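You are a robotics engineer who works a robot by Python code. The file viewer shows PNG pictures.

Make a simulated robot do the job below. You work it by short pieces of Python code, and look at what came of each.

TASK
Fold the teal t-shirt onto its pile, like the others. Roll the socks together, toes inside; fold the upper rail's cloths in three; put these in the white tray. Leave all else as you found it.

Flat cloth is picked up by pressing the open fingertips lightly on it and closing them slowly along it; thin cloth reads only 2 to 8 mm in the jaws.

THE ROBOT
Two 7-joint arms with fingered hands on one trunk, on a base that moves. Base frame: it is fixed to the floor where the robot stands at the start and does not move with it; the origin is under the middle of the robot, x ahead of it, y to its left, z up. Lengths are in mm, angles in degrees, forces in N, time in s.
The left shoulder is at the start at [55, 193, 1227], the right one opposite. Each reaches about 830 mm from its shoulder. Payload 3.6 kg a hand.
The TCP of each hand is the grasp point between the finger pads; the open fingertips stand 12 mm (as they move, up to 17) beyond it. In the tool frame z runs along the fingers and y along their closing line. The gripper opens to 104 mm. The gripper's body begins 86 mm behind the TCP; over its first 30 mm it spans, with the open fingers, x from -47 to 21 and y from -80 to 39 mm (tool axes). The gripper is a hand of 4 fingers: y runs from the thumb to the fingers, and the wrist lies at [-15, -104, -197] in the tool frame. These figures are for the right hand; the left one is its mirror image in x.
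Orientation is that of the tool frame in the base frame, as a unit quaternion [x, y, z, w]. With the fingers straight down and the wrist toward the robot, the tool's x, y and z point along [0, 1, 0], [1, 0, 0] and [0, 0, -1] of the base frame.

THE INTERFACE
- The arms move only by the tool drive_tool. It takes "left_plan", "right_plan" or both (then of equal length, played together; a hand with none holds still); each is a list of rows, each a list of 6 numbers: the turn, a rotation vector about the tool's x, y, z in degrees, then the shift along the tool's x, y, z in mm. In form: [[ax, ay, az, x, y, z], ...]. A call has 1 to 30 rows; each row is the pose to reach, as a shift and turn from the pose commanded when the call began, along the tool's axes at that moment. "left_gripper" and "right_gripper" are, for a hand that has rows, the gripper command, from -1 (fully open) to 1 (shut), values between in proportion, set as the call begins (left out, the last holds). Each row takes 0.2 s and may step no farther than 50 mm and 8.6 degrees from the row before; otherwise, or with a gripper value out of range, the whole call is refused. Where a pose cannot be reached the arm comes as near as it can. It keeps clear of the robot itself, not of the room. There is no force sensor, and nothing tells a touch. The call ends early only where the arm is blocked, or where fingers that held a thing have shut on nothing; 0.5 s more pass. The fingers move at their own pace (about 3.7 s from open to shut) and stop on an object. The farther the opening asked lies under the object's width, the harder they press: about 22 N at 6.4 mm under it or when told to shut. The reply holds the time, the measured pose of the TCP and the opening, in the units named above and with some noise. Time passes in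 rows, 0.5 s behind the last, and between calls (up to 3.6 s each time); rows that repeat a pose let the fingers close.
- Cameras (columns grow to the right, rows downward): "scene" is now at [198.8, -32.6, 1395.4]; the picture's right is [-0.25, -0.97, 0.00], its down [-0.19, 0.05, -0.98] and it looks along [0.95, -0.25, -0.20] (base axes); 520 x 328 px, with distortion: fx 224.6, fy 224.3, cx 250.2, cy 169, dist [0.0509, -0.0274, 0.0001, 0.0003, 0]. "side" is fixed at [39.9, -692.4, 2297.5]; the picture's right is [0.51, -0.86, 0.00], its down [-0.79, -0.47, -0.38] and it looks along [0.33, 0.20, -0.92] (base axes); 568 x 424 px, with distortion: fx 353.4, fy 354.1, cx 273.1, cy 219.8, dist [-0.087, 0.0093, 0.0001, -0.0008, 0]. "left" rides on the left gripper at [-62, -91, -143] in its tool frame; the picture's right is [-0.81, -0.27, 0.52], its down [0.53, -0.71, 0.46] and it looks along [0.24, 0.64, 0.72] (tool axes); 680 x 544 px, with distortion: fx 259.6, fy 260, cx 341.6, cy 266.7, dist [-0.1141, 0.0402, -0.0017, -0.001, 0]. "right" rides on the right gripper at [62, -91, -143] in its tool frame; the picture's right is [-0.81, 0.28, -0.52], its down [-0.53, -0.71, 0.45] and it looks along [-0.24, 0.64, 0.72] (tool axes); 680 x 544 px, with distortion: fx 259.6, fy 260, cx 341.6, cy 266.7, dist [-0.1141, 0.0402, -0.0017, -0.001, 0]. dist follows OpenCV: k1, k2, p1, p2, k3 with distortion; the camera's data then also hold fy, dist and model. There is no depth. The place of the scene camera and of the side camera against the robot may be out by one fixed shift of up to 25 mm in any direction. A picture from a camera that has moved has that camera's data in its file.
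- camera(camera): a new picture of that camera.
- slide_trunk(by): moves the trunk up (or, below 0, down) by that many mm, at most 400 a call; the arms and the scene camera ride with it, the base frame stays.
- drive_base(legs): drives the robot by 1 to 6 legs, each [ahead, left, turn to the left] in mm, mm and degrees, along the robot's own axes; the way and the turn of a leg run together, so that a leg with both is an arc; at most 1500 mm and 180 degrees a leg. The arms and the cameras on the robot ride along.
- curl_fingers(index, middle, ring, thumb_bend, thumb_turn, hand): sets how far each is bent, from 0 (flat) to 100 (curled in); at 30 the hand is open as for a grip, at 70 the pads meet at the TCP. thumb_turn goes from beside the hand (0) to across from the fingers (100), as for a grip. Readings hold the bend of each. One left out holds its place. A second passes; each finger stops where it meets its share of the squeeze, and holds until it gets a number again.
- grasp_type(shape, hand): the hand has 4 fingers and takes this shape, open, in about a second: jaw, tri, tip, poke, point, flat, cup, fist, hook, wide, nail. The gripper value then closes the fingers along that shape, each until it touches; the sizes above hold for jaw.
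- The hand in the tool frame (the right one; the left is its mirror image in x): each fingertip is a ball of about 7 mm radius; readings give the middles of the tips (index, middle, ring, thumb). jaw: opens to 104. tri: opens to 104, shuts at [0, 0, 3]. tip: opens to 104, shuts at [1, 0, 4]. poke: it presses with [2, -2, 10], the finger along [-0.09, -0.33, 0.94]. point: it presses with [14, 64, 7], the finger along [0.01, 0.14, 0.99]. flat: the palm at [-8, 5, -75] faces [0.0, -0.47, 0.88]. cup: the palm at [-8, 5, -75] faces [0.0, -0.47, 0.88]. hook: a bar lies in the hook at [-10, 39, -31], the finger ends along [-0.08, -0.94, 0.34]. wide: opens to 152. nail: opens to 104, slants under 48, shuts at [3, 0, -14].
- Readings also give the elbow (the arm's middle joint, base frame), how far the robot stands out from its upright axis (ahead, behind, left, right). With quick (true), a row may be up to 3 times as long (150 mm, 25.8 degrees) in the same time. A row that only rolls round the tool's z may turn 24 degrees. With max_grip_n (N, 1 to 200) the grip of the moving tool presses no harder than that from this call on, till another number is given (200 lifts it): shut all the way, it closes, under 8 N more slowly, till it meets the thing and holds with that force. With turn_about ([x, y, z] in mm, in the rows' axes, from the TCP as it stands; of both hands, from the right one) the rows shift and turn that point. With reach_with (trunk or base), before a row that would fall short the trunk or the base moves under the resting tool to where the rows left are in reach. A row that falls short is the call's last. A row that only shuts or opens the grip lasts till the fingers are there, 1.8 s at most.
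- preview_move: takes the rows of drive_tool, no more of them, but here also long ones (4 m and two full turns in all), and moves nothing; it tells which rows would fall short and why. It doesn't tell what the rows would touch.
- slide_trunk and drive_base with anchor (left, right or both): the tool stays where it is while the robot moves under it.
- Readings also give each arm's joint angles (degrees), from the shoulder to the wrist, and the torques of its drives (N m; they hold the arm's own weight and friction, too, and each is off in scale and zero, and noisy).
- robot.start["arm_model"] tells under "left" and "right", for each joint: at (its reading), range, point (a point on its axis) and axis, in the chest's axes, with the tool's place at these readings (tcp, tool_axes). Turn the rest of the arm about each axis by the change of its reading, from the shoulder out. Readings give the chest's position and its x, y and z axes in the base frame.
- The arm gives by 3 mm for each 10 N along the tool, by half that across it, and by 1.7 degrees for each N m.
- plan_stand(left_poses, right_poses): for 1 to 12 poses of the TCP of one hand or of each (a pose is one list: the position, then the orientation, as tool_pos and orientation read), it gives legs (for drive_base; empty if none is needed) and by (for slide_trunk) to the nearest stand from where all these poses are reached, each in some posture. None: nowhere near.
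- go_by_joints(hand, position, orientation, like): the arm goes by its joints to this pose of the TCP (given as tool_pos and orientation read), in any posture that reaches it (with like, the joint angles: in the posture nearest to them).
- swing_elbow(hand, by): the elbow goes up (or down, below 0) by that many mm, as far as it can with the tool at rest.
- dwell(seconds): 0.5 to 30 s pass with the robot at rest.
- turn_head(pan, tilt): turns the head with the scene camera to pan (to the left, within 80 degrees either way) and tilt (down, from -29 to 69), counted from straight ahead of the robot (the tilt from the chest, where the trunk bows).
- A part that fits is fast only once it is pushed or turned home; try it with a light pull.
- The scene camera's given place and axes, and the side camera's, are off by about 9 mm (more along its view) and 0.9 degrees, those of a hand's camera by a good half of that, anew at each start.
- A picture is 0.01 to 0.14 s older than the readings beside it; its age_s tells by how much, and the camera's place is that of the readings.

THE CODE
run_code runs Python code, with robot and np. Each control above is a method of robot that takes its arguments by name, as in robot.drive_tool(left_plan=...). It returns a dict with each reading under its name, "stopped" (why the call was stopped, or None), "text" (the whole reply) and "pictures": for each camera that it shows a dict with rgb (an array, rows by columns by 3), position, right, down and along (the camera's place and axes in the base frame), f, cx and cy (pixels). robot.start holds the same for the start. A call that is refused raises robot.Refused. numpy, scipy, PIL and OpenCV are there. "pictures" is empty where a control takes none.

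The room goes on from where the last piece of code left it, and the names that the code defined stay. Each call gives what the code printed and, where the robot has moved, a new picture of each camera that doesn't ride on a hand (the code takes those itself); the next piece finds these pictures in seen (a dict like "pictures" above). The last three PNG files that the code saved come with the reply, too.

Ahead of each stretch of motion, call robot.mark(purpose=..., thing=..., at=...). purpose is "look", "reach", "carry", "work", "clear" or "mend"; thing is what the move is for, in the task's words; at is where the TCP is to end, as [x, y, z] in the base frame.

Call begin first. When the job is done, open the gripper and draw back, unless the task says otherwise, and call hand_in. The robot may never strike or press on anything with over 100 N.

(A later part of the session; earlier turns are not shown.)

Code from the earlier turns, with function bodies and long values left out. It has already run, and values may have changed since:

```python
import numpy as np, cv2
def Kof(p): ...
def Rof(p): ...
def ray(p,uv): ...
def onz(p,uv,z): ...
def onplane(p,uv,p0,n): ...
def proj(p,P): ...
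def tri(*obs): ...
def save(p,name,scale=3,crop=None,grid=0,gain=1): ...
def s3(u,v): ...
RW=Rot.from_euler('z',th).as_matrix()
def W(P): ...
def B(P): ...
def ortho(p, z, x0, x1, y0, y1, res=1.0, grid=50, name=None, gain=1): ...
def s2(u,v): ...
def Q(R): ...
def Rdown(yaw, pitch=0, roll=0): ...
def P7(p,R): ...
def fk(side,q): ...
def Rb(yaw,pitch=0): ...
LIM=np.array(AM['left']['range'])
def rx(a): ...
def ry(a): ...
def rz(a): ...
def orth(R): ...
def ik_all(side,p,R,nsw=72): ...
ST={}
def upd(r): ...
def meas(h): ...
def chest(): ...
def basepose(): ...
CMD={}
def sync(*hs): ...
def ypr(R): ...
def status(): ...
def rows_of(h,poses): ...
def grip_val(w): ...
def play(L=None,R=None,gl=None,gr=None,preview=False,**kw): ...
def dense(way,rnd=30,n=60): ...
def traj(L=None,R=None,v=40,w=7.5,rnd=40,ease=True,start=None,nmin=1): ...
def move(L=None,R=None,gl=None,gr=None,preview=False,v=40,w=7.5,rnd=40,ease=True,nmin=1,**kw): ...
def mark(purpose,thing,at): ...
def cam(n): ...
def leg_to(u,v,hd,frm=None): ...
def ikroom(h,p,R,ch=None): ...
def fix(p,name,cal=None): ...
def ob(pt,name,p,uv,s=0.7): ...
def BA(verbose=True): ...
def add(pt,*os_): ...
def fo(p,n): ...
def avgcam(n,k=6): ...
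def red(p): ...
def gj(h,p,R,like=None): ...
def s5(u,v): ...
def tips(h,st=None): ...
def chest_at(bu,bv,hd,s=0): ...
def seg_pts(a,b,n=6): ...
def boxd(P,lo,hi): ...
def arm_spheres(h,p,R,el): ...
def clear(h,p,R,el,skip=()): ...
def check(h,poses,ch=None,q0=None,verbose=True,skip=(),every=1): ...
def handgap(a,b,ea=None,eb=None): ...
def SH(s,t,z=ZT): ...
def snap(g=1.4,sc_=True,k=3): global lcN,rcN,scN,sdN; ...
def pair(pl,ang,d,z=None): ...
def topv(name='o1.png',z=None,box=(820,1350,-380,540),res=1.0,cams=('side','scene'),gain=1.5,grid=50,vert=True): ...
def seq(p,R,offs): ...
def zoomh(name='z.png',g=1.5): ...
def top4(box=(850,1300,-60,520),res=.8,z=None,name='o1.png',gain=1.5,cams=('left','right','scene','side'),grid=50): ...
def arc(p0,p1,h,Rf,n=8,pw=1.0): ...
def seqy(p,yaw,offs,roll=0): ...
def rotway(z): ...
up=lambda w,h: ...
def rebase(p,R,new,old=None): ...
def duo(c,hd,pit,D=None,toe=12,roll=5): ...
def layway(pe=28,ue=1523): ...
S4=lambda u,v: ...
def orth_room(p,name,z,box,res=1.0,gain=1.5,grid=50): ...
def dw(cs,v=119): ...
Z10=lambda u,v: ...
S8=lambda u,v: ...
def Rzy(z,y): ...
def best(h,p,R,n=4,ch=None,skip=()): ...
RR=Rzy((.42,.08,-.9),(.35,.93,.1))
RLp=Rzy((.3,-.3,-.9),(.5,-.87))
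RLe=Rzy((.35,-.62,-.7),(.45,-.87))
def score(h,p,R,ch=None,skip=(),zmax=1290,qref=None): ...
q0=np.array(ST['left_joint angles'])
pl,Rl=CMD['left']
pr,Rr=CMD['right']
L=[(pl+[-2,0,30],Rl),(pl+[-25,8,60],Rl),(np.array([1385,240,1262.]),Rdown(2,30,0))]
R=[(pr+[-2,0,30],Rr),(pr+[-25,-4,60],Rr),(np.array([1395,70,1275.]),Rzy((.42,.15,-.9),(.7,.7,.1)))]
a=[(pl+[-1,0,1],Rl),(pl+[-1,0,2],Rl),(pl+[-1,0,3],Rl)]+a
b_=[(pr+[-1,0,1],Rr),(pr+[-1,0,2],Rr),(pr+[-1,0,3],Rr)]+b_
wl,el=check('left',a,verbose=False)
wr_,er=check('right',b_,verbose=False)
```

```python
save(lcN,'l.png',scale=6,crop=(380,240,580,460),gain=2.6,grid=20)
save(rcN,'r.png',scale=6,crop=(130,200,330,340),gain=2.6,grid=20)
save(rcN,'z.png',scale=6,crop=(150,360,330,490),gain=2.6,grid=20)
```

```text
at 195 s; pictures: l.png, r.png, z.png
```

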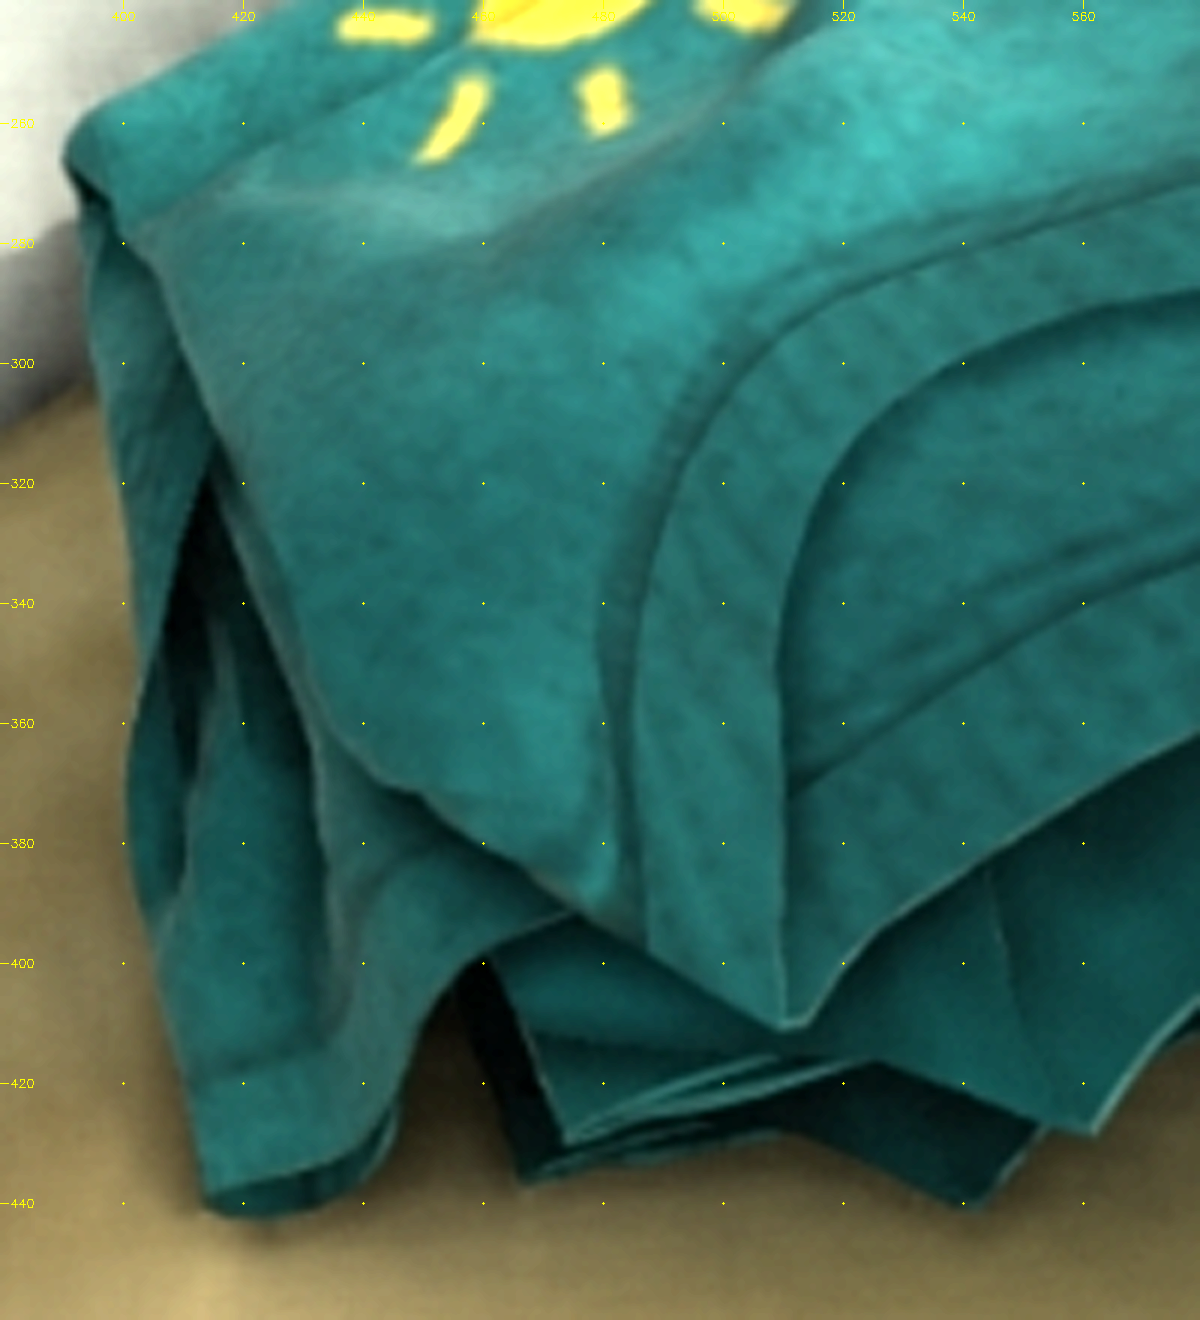

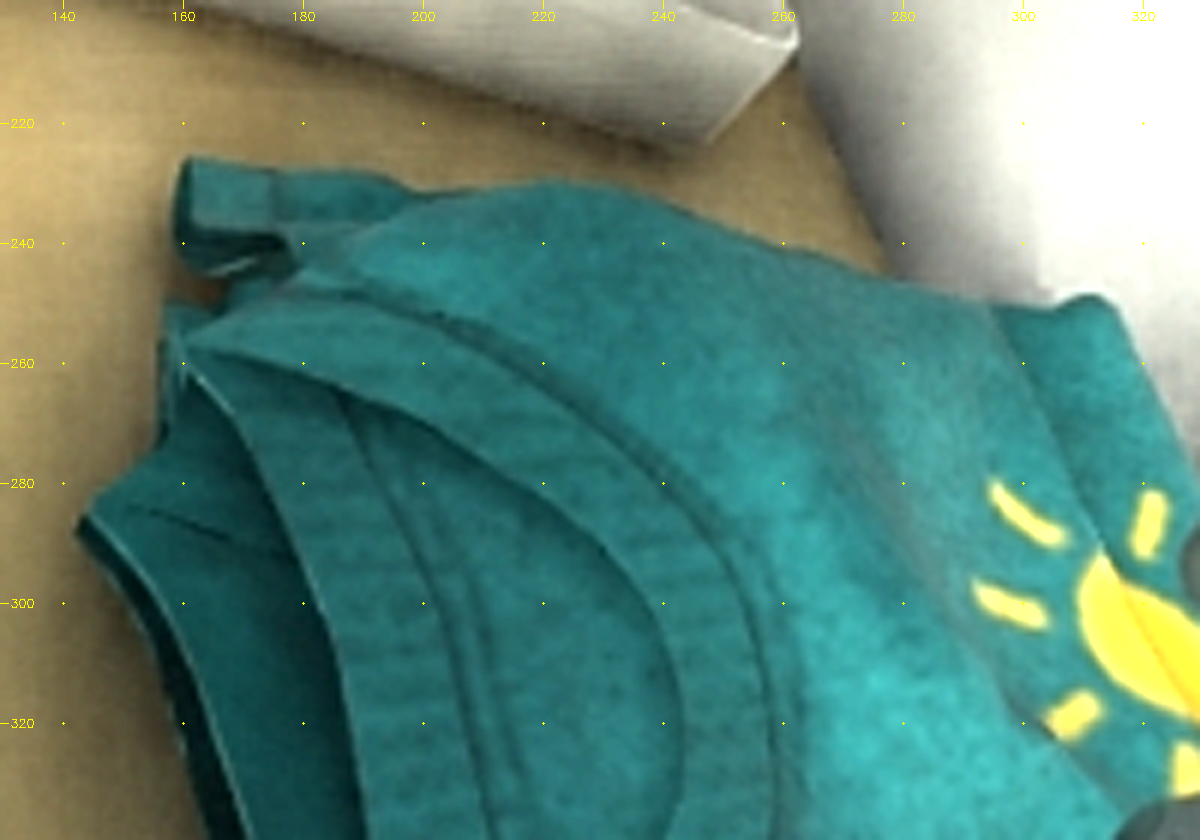

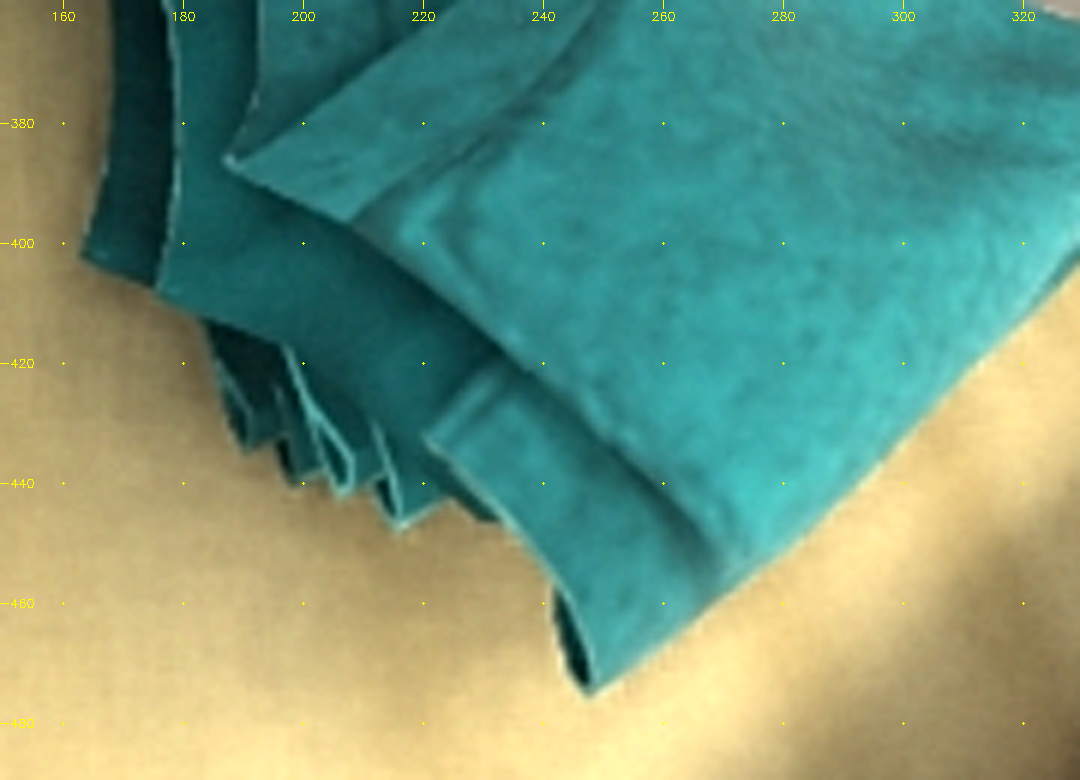

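```python
sc=fix(scN,'scene');sd=fix(sdN,'side');lc=fix(lcN,'left');rc=fix(rcN,'right')
Z8=lambda u,v:(170+(u+.5)/8-.5,100+(v+.5)/8-.5)
def T(nm,*o):
    X,e=tri(*o);print(nm,W(X),e);return W(X)
T('hem tip',(lc,(413,438)),(rc,(161,226)),(sc,Z8(143,668)),(sd,S8(268,179)))
T('hem tip stitch',(lc,(411,420)),(rc,(174.5,228)))
T('hem mid',(lc,(438,431)),(rc,(161.5,237.5)))
T('collar L',(lc,(511,410)),(rc,(160,257)),(sc,Z8(380,605)))
T('rib outer L',(lc,(488,398)),(rc,(177,248)))
T('collar R',(rc,(187,386)),(sc,Z8(778,603)))
T('hem R',(rc,(248,474)),(sc,Z8(1012,580)))
T('pile collar L',(lc,(562,428)),(rc,(143,286)))
T('pile corner L',(lc,(474,430)),(rc,(157,251)))
T('far L',(lc,(393,260)),(rc,(313,249)),(sd,S8(765,272)))
T('shoulder L',(lc,(436,364)),(sc,Z8(297,497)))
T('shoulder L',(lc,(436,364)),(sd,S8(385,247)))
T('hem root',(lc,(460,398)),(sc,Z8(300,575)))
# dense stereo along vertical lines for the top surface
def height(u,v,cams,zs=np.arange(1160,1230,1.0),r=9):
    g=np.stack(np.meshgrid(np.arange(-r,r+1,1.0),np.arange(-r,r+1,1.0)),-1).reshape(-1,2);out=[]
    ims=[cv2.GaussianBlur(c['rgb'][...,1].astype(np.float32),(0,0),.8) for c in cams]
    for z in zs:
        P=np.c_[g+[u,v],np.full(len(g),z)]@RW.T;vs=[]
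        for c,im in zip(cams,ims):
            uv=proj(c,P).astype(np.float32);x=cv2.remap(im,uv[None,:,0],uv[None,:,1],cv2.INTER_LINEAR).ravel();x=x-x.mean();vs.append(x/(np.linalg.norm(x)+1e-6))
        out.append(vs[0]@vs[1])
    j=int(np.argmax(out));return zs[j],round(float(out[j]),2)
for u,v in[(1350,172),(1365,172),(1380,165),(1400,150),(1415,125),(1385,190),(1410,190)]: print(u,v,height(u,v,[lc,rc]))
```

```text
hem tip [1363.6  251.2 1147.5] [3.1 3.1 1.7 5.9]
hem tip stitch [1377.3  249.6 1153.9] [0. 0.]
hem mid [1360.2  230.5 1155. ] [0.1 0.1]
collar L [1339.4  179.7 1179.6] [0.6 2.7 2.8]
rib outer L [1348.9  187.2 1188.2] [2.3 2.3]
collar R [1336.2   73.8 1180.2] [0.9 0.9]
hem R [1360.9    8.9 1176. ] [0.4 0.4]
pile collar L [1329.5  162.1 1167.1] [0.3 0.3]
pile corner L [1348.8  205.8 1161.2] [0.5 0.5]
far L [1535.8  207.7 1212. ] [0.6 0.3 0.7]
shoulder L [1382.8  208.4 1191.4] [0.4 0.4]
shoulder L [1384.4  207.2 1187.9] [1.9 1.9]
hem root [1362.   204.2 1176.2] [0.4 0.4]
1350 172 (np.float64(1190.0), 0.84)
1365 172 (np.float64(1200.0), 0.61)
1380 165 (np.float64(1201.0), 0.83)
1400 150 (np.float64(1201.0), 0.94)
1415 125 (np.float64(1197.0), 0.97)
1385 190 (np.float64(1204.0), 0.79)
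1410 190 (np.float64(1211.0), 0.82)
at 195 s; pictures: none, as the robot has not moved
```

```python
def tipsat(h,p,R,w):
    sg=1 if h=='right' else -1;y=w/2+7
    return [(np.array(p)+R@np.array(t)).round() for t in([6*sg,y,4],[-11*sg,y,4],[-27*sg,y+1,0],[0,-y-1,3])]
RR=Rzy((.45,-.12,-.88),(.25,.96,0))
pR=np.array([1388,203,1197.])
print(ypr(RR),tipsat('right',pR,RR,32));best('right',pR,RR,1)
RU=Rzy((.55,.3,-.78),(.2,.96,.2));pU=np.array([1425,132,1266.])
best('right',pU,RU,1)
Lw=(np.array([1312,250,1190.]),Rdown(0,32,0));Lp=(np.array([1369,241,1159.5]),Rdown(0,30,0))
Le=(np.array([1372,160,1197.]),Rzy((.55,-.45,-.72),(.97,-.2)))
for P in(Lw,Lp,Le):
    s,x=score('left',*P,qref=q0);print(round(s),x.round(),ypr(P[1]))
print('gap',handgap(Lw,(pR,RR)),handgap(Lw,(pR+[-10,-10,50],RR)),handgap(Lp,(pU,RU)),handgap(Le,(pU,RU)))
print(tipsat('left',*Lp,26))
```

```text
[ 75.3  -0.1 -27.9] [array([1391.,  226., 1191.]), array([1405.,  222., 1199.]), array([1417.,  220., 1210.]), array([1383.,  179., 1194.])]
right [1388.  203. 1197.] d 576 wrist [1285.  123. 1378.]
   q [130.  -3. -91.  45.  99. -56. -34.] el [1081.  -74. 1319.] m 20 clr 78 ('tray', 4)
right [1425.  132. 1266.] d 567 wrist [1322.  -26. 1385.]
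   q [128.  15. -87.  51. -52.  42. 117.] el [1083. -172. 1311.] m 38 clr 101 ('orange', 7)
37 [  69.   17.  -11.  122.   11.  -96.   18. 1023.  350. 1042.   19.] [ 0. 32.  0.]
23 [  68.   -9.    6.  109.   -6.  -87.   -8. 1028.  217. 1034.   14.] [ 0. 30.  0.]
20 [  68.  -10.    6.  108.   12.  -80.    9. 1025.  213. 1032.   13.] [  6.7  34.5 -30.3]
gap 26.199981679359084 42.38989504981164 96.60323194128583 47.30023078905788
[array([1388.,  235., 1166.]), array([1388.,  252., 1166.]), array([1387.,  268., 1170.]), array([1352.,  241., 1146.])]
at 195 s; pictures: none, as the robot has not moved
```

```python
def after_swing(h,dz):
    p,R=CMD[h];sol,d=ikroom(h,p,R);q=np.array(ST[h+'_joint angles']);sol=sol[np.abs(sol[:,:7]-q).max(1)<60]
    e=W(ST[h+'_elbow']);sg=1 if h=='left' else -1
    c=np.abs(sol[:,9]-(e[2]+dz))+0.05*np.abs(sol[:,:7]-q).sum(1);return sol[c.argmin()]
for dz in(-30,-45,-55):
    s=after_swing('left',dz)
    a,_=traj([Lw,Lp,(np.array([1372,236,1210.]),Rdown(0,32,-10)),Le],None,v=30,rnd=10)
    w,el=check('left',a,q0=s[:7],verbose=False);print(dz,s.round(),w,np.array(el)[:,1].max(),el[-1])
a,b_=traj([(np.array([1340,248,1235.]),Rdown(0,31,0)),Lw],[(pR+[-8,-25,62],RR),(pR+[-3,0,30],RR)],v=30,rnd=20)
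w,er=check('right',b_,every=2);print(w,min(handgap(x,y) for x,y in zip(a,b_)))
```

```text
-30 [  87.    5.   -7.   98.    2.  -95.    8. 1079.  285. 1118.   20.] [np.float64(17.25703014280053), np.float64(13.115806660025001)] 307.19143396063487 [1026.9  252.2 1027.5]
-45 [  86.    1.   -4.   98.   -1.  -95.    4. 1079.  267. 1116.   20.] [np.float64(17.015505400521022), np.float64(15.063368563065382)] 285.87488756684786 [1026.1  232.5 1028.7]
-55 [  86.    1.   -4.   98.   -1.  -95.    4. 1079.  267. 1116.   20.] [np.float64(17.015505400521022), np.float64(15.063368563065382)] 285.87488756684786 [1026.1  232.5 1028.7]
r 0 [1394.   81. 1273.] [ 52.  21. -15.] d 521 q [111.  15. -47.  72.  62. -70.  -7.] el [1092. -184. 1240.] m 38 clr 65 orange 5
r 2 [1388.  123. 1267.] [ 63.  13. -22.] d 544 q [116.   8. -51.  62.  66. -73. -19.] el [1096. -143. 1266.] m 31 clr 76 orange 5
r 4 [1382.  165. 1261.] [ 72.   3. -27.] d 570 q [121.  -2. -53.  49.  67. -76. -33.] el [1091.  -87. 1290.] m 21 clr 96 orange 5
r 6 [1384.  196. 1236.] [ 75.  -0. -28.] d 581 q [120.  -8. -53.  42.  64. -74. -38.] el [1086.  -53. 1286.] m 15 clr 97 orange 5
[np.float64(13.489746909347701), np.float64(64.6468680249917)] 20.26968743861495
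at 195 s; pictures: none, as the robot has not moved
```

```python
mark('mend','teal t-shirt',pR)
upd(robot.swing_elbow(hand='left',by=-24));print(W(ST['left_elbow']))
a,b_=traj([(np.array([1335,250,1235.]),Rdown(0,31,0)),Lw],[(pR+[-8,-25,62],RR),(pR+[-3,0,30],RR)],v=30,rnd=20)
play(a,b_,gl=grip_val(27),gr=grip_val(33))
status();snap()
save(scN,'scene.png',scale=8,crop=(170,100,320,210),gain=1.8)
```

```text
[1077.1  325.6 1128. ]
t 197.7 stopped: None base [729.7  70.7  -0.2] chest [ 767.1   71.4 1235.9] pitch 22.3 trunk [-456.0, 80.0] out [700.0, 260.0, 350.0, 260.0]
  left [1312.8  250.4 1190.2] [-0.2 32.1  0.2] w 26.9 elbow [1022.7  353.7 1044. ] q [69.0, 17.9, -11.4, 122.2, 11.6, -96.0, 18.8] cmd-meas [-0.8 -0.4 -0.2]
  right [1386.1  203.1 1226.6] [ 75.3  -0.3 -27.9] w 31.2 elbow [1082.6  -55.1 1299. ] q [123.5, -7.4, -65.3, 40.2, 75.9, -68.7, -37.2] cmd-meas [-1.1 -0.1  0.4]
at 198 s; pictures: scene, side, h.png, scene.png
```

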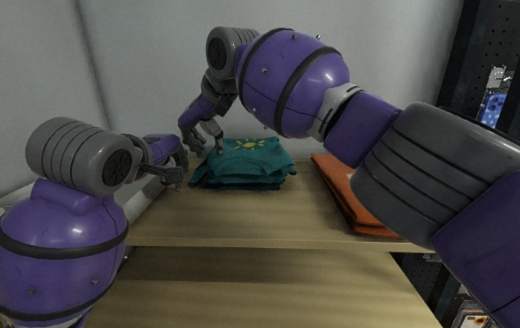

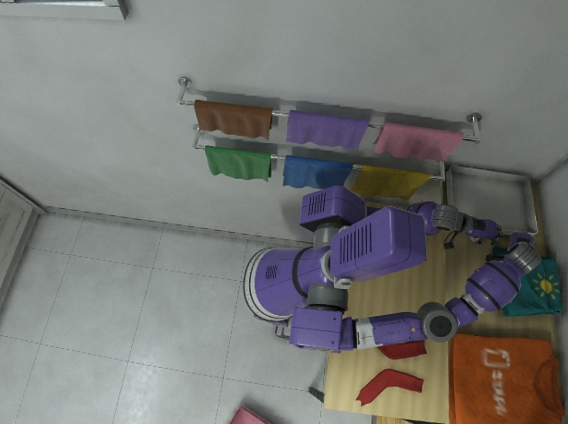

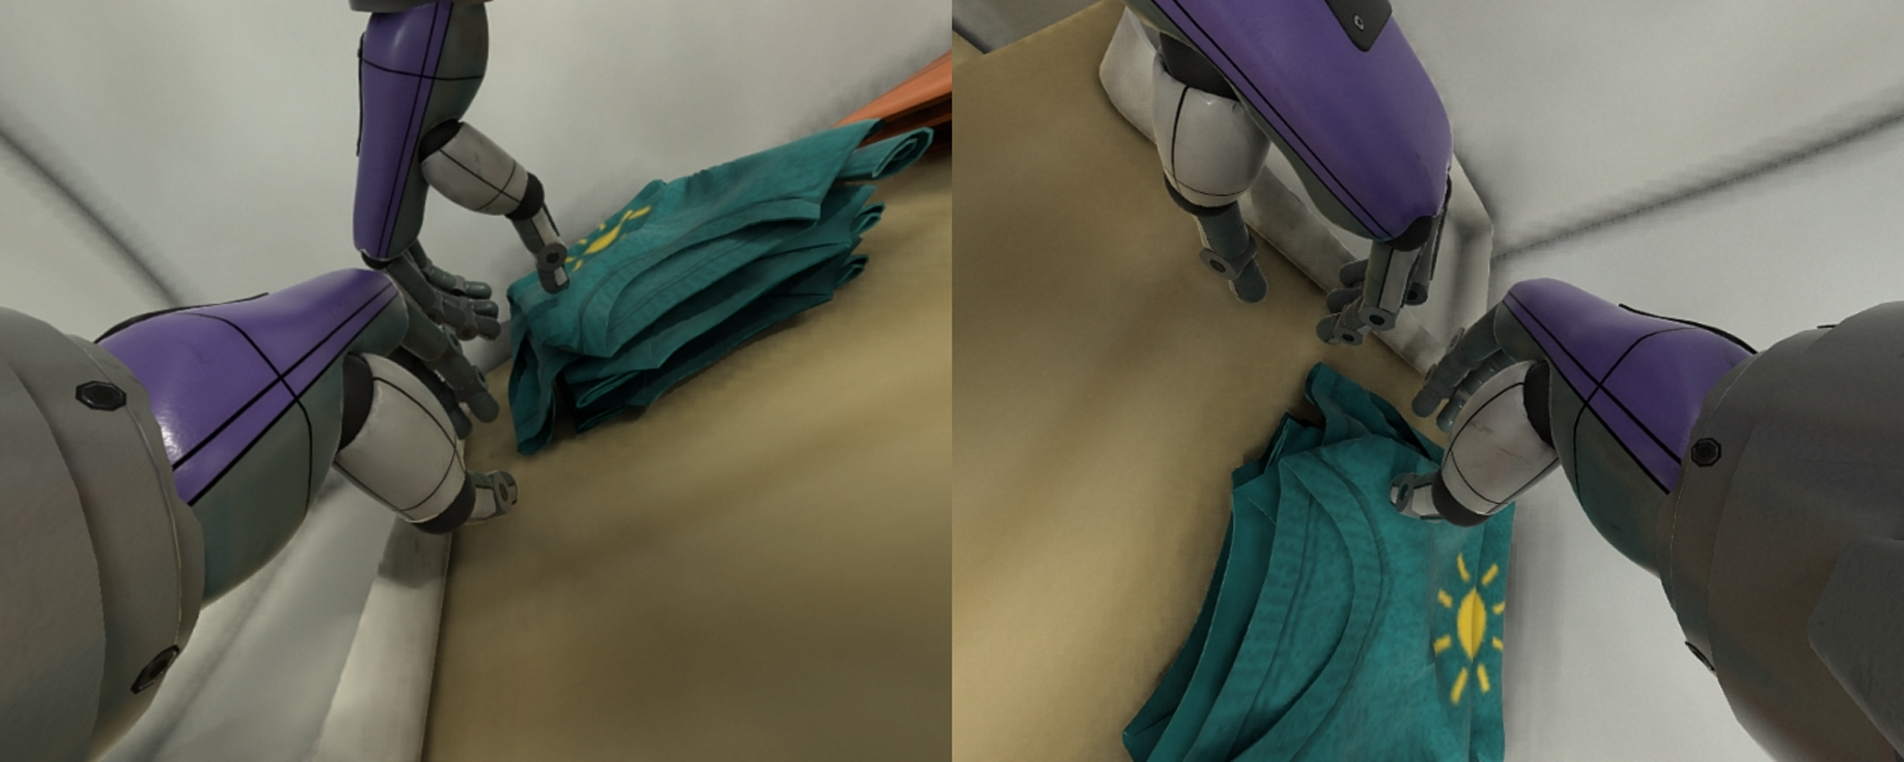

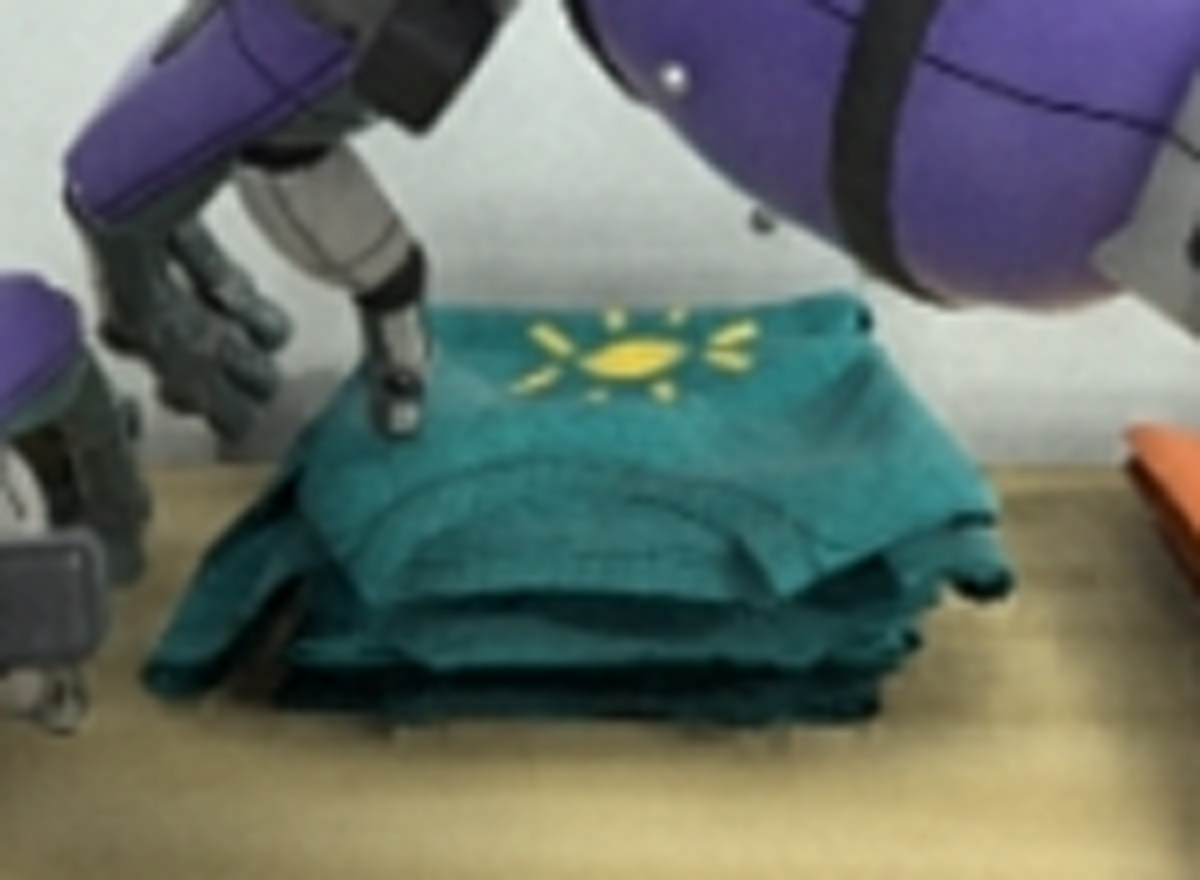

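```python
pR=np.array([1392,202,1196.])
_,b_=traj(None,[(pR,RR)],v=14)
play(None,b_)
play(None,[(pR,RR)]*6,gr=1)
_,b_=traj(None,[(pR+[3,-6,28],RR)],v=14)
play(None,b_)
status();snap()
save(scN,'scene.png',scale=8,crop=(170,100,320,210),gain=1.8)
```

```text
t 203.2 stopped: None base [729.7  70.7  -0.2] chest [ 767.3   71.3 1235.2] pitch 22.4 trunk [-456.0, 80.0] out [700.0, 260.0, 340.0, 260.0]
  left [1313.3  250.3 1189.8] [-0.2 31.9  0.3] w 26.9 elbow [1023.6  353.3 1044. ] q [69.2, 17.8, -11.5, 122.0, 11.7, -96.2, 18.7] cmd-meas [-1.3 -0.3  0.2]
  right [1395.6  196.  1223.2] [ 75.3  -0.2 -27.8] w 0.0 elbow [1079.6  -57.  1312. ] q [127.2, -6.7, -76.3, 36.8, 88.1, -64.0, -39.6] cmd-meas [-0.6  0.   0.8]
at 203 s; pictures: scene, side, h.png, scene.png
```

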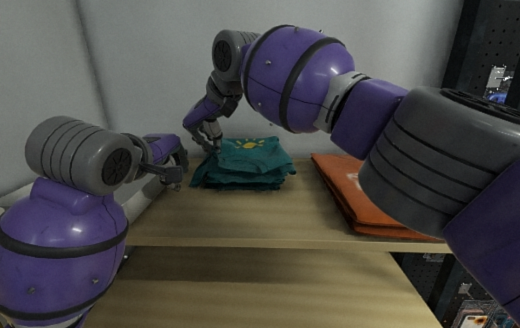

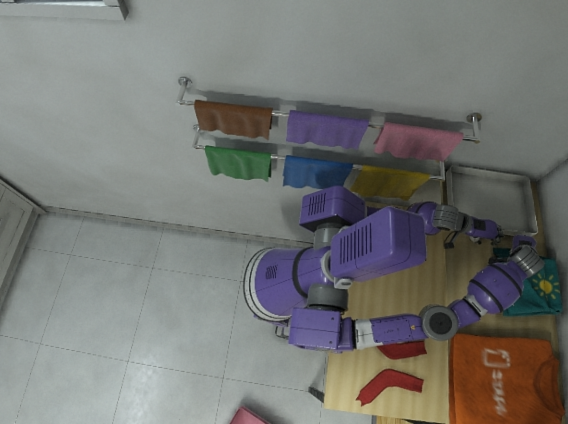

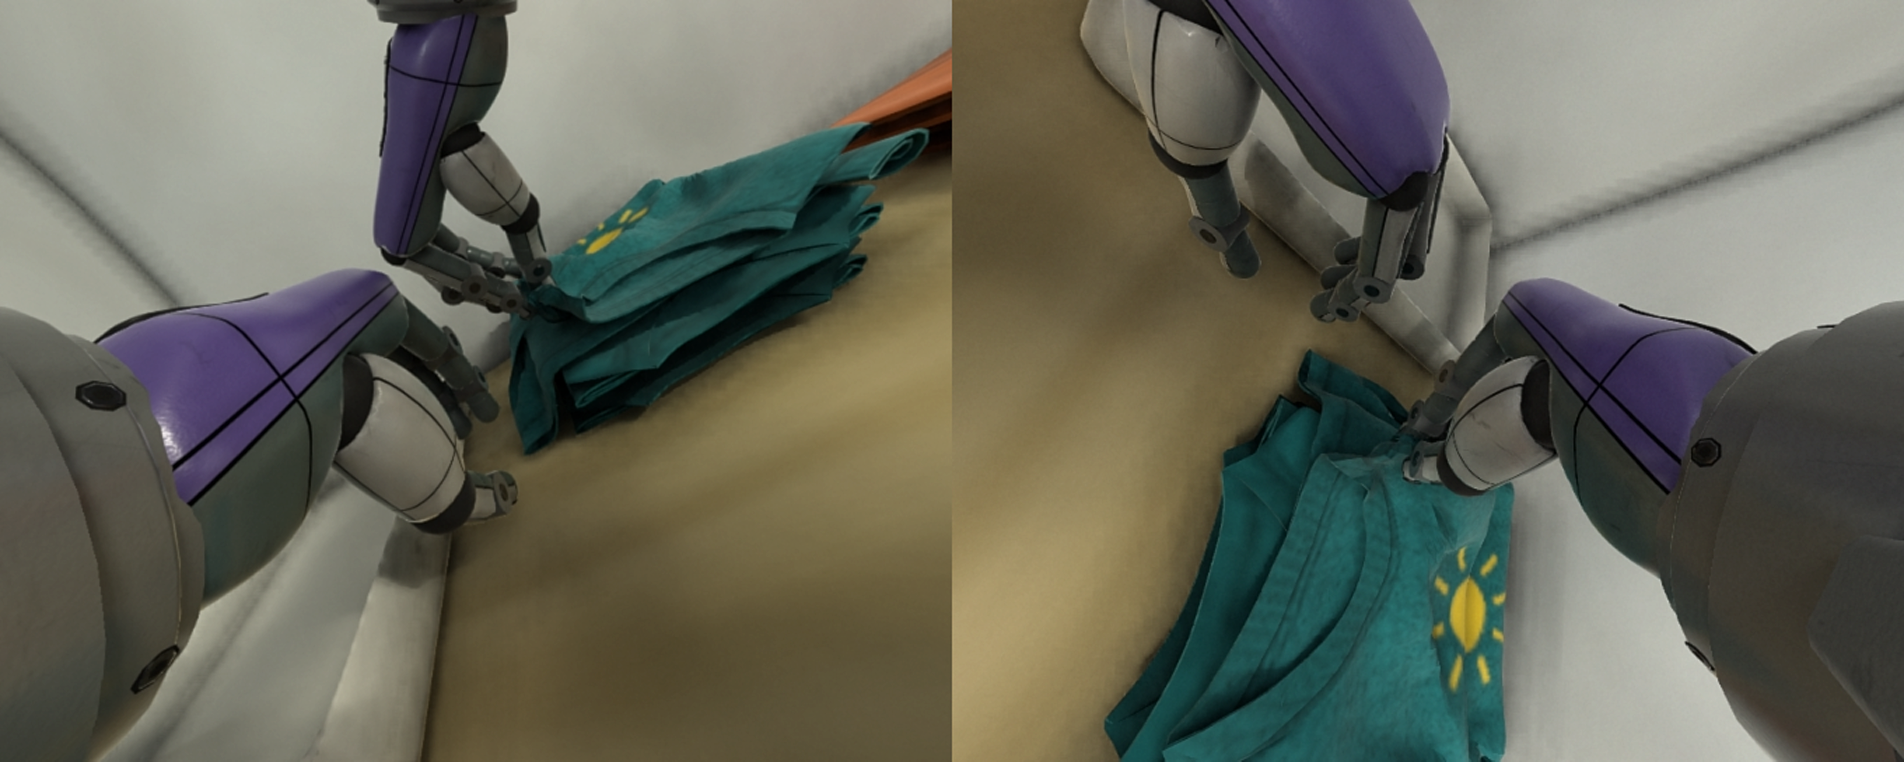

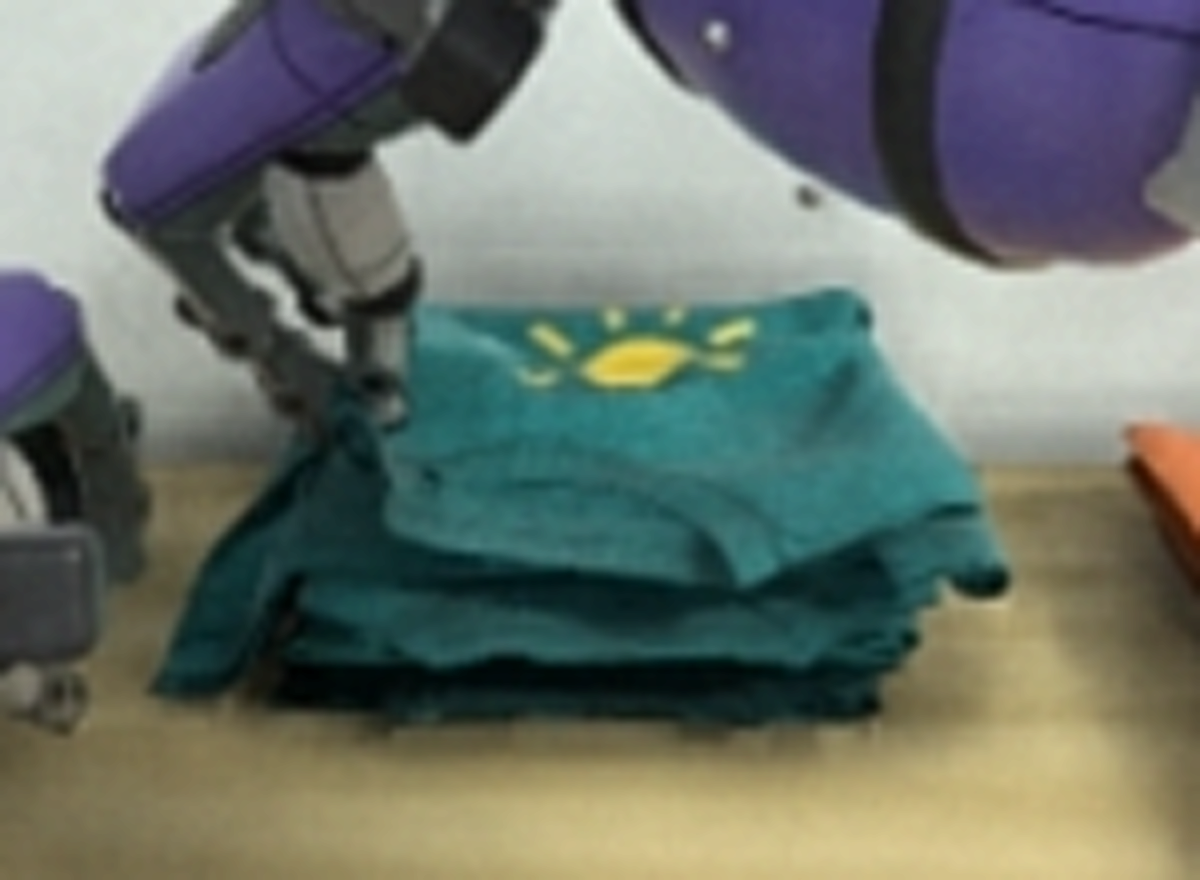

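```python
pU=np.array([1420,135,1264.])
a,b_=traj([(np.array([1325,246,1183.]),Rdown(0,31,0)),(np.array([1345,242,1175.]),Rdown(0,30,0))],[(np.array([1405,172,1252.]),Rzy((.5,.08,-.85),(.22,.96,.1))),(pU,RU)],v=18,rnd=20)
print(check('right',b_,verbose=False)[0],min(handgap(x,y) for x,y in zip(a,b_)))
play(a,b_)
status();snap()
save(scN,'scene.png',scale=8,crop=(170,100,320,210),gain=1.8)
```

```text
[np.float64(18.968938627327304), np.float64(75.32986930479052)] 48.32997093338682
t 204.8 stopped: None base [729.7  70.7  -0.2] chest [ 767.6   71.6 1234.6] pitch 22.5 trunk [-456.0, 80.0] out [720.0, 260.0, 330.0, 310.0]
  left [1346.6  242.4 1174.7] [-0.1 29.8  0.1] w 26.9 elbow [1031.2  340.4 1047. ] q [70.9, 15.4, -12.8, 113.7, 10.1, -92.0, 17.6] cmd-meas [-1.6 -0.4  0.3]
  right [1421.   135.  1263.5] [ 85.8  23.3 -31.6] w 0.0 elbow [1092.8 -165.5 1271. ] q [118.3, 12.9, -64.9, 52.8, 102.3, -51.0, -55.5] cmd-meas [-1.   0.   0.5]
at 207 s; pictures: scene, side, h.png, scene.png
```

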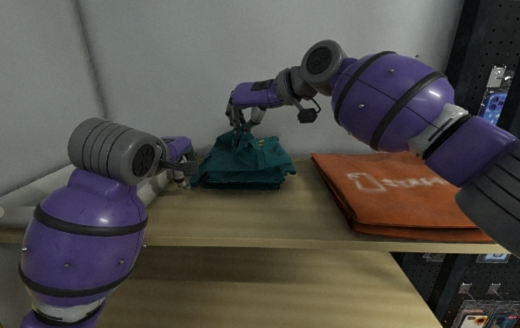

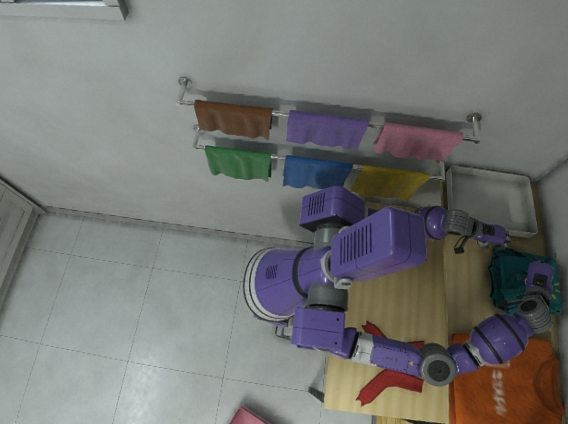

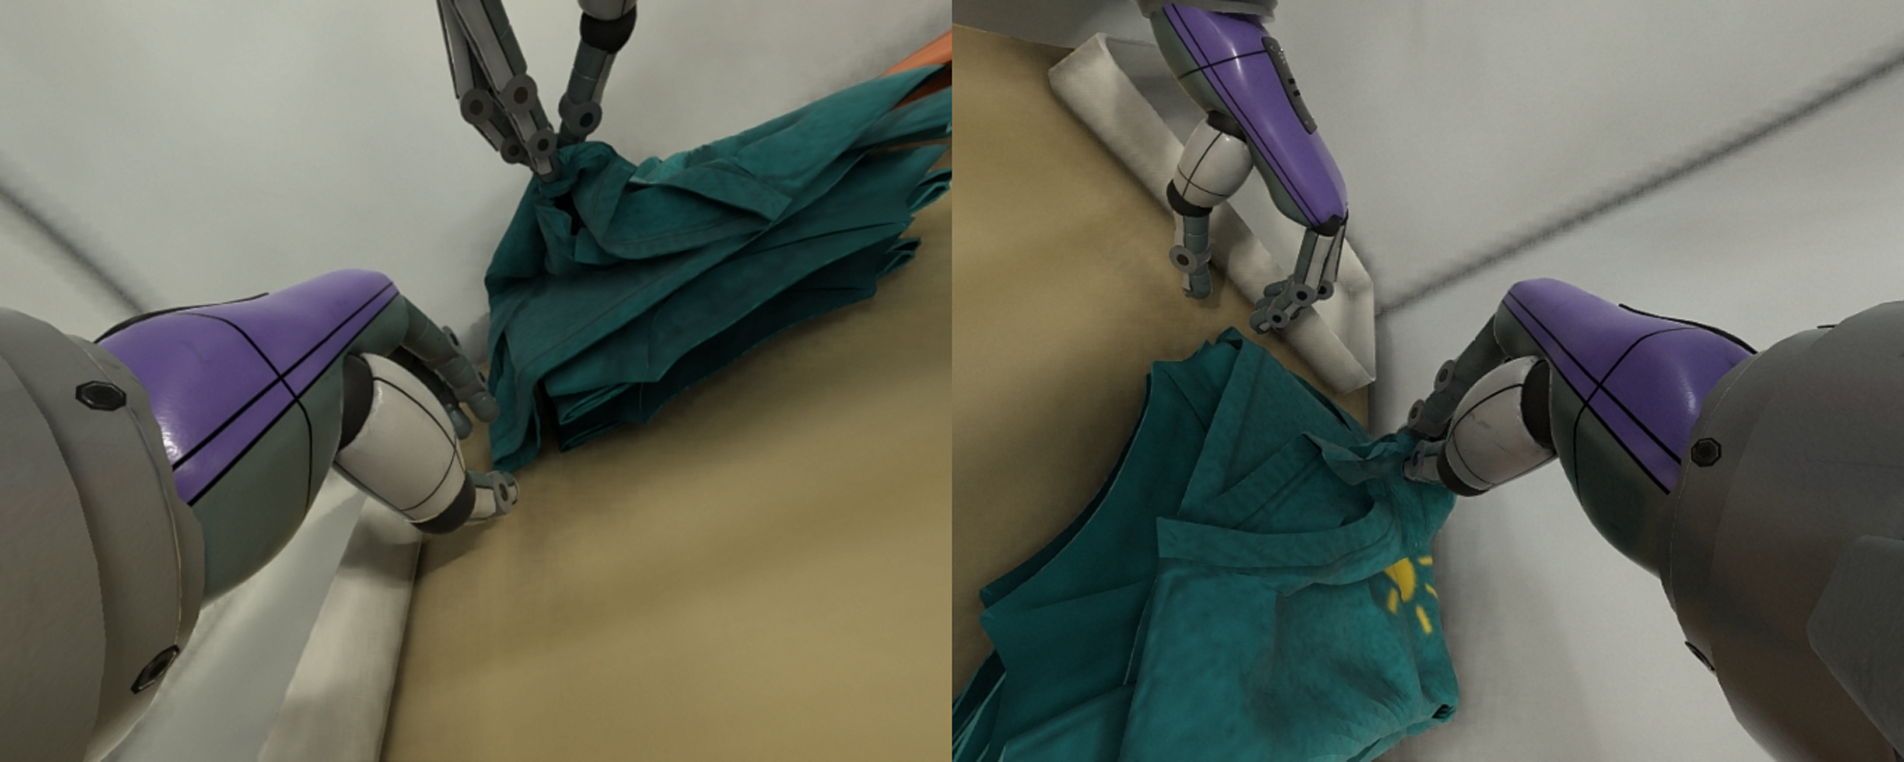

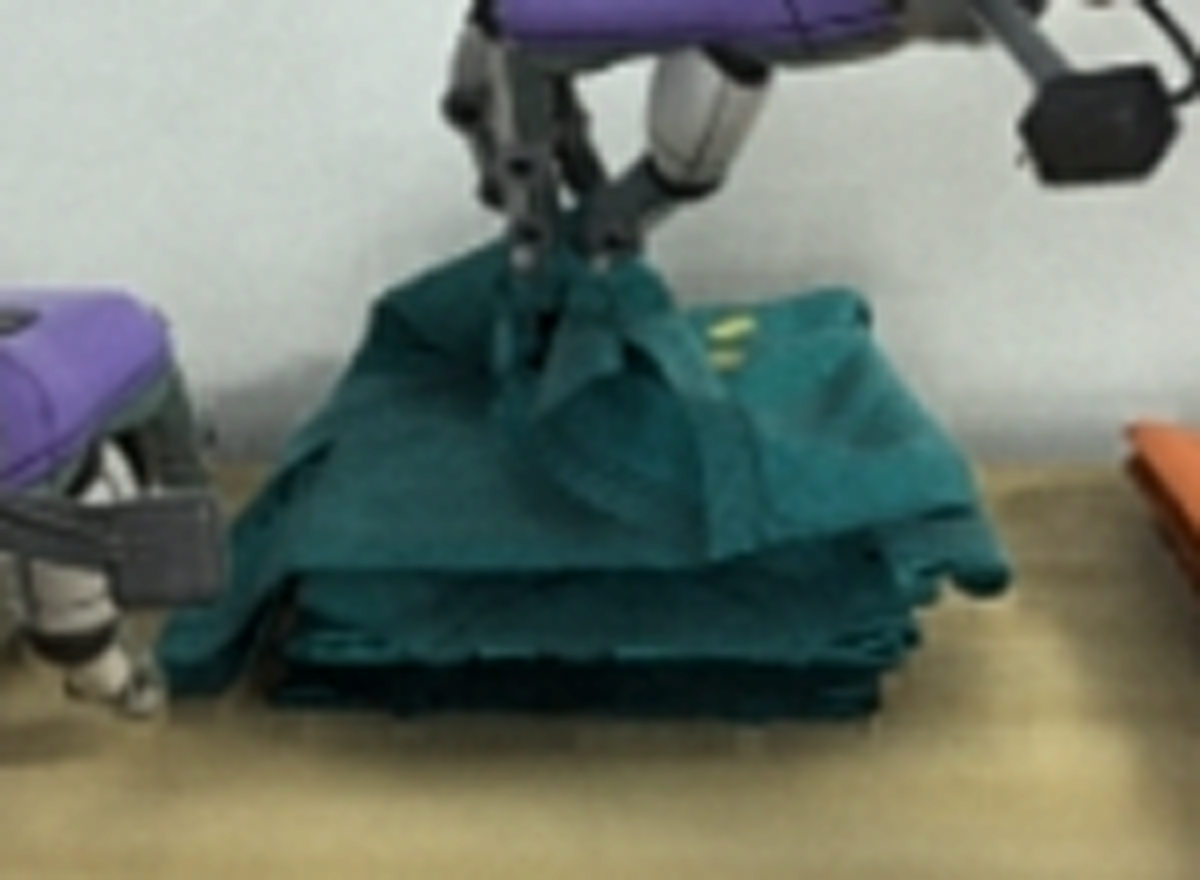

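```python
sc=fix(scN,'scene');sd=fix(sdN,'side');lc=fix(lcN,'left');rc=fix(rcN,'right')
save(lcN,'l.png',scale=7,crop=(310,200,450,370),gain=2.6,grid=20)
save(rcN,'r.png',scale=7,crop=(130,180,290,310),gain=2.6,grid=20)
save(sdN,'side.png',scale=8,crop=(460,215,568,325),gain=1.8)
T('tip',(lc,(351.5,334)),(rc,(200,233)),(sc,Z8(158,665)))
```

```text
tip [1366.1  251.8 1147.1] [1.8 2.7 3.1]
at 207 s; pictures: l.png, r.png, side.png
```

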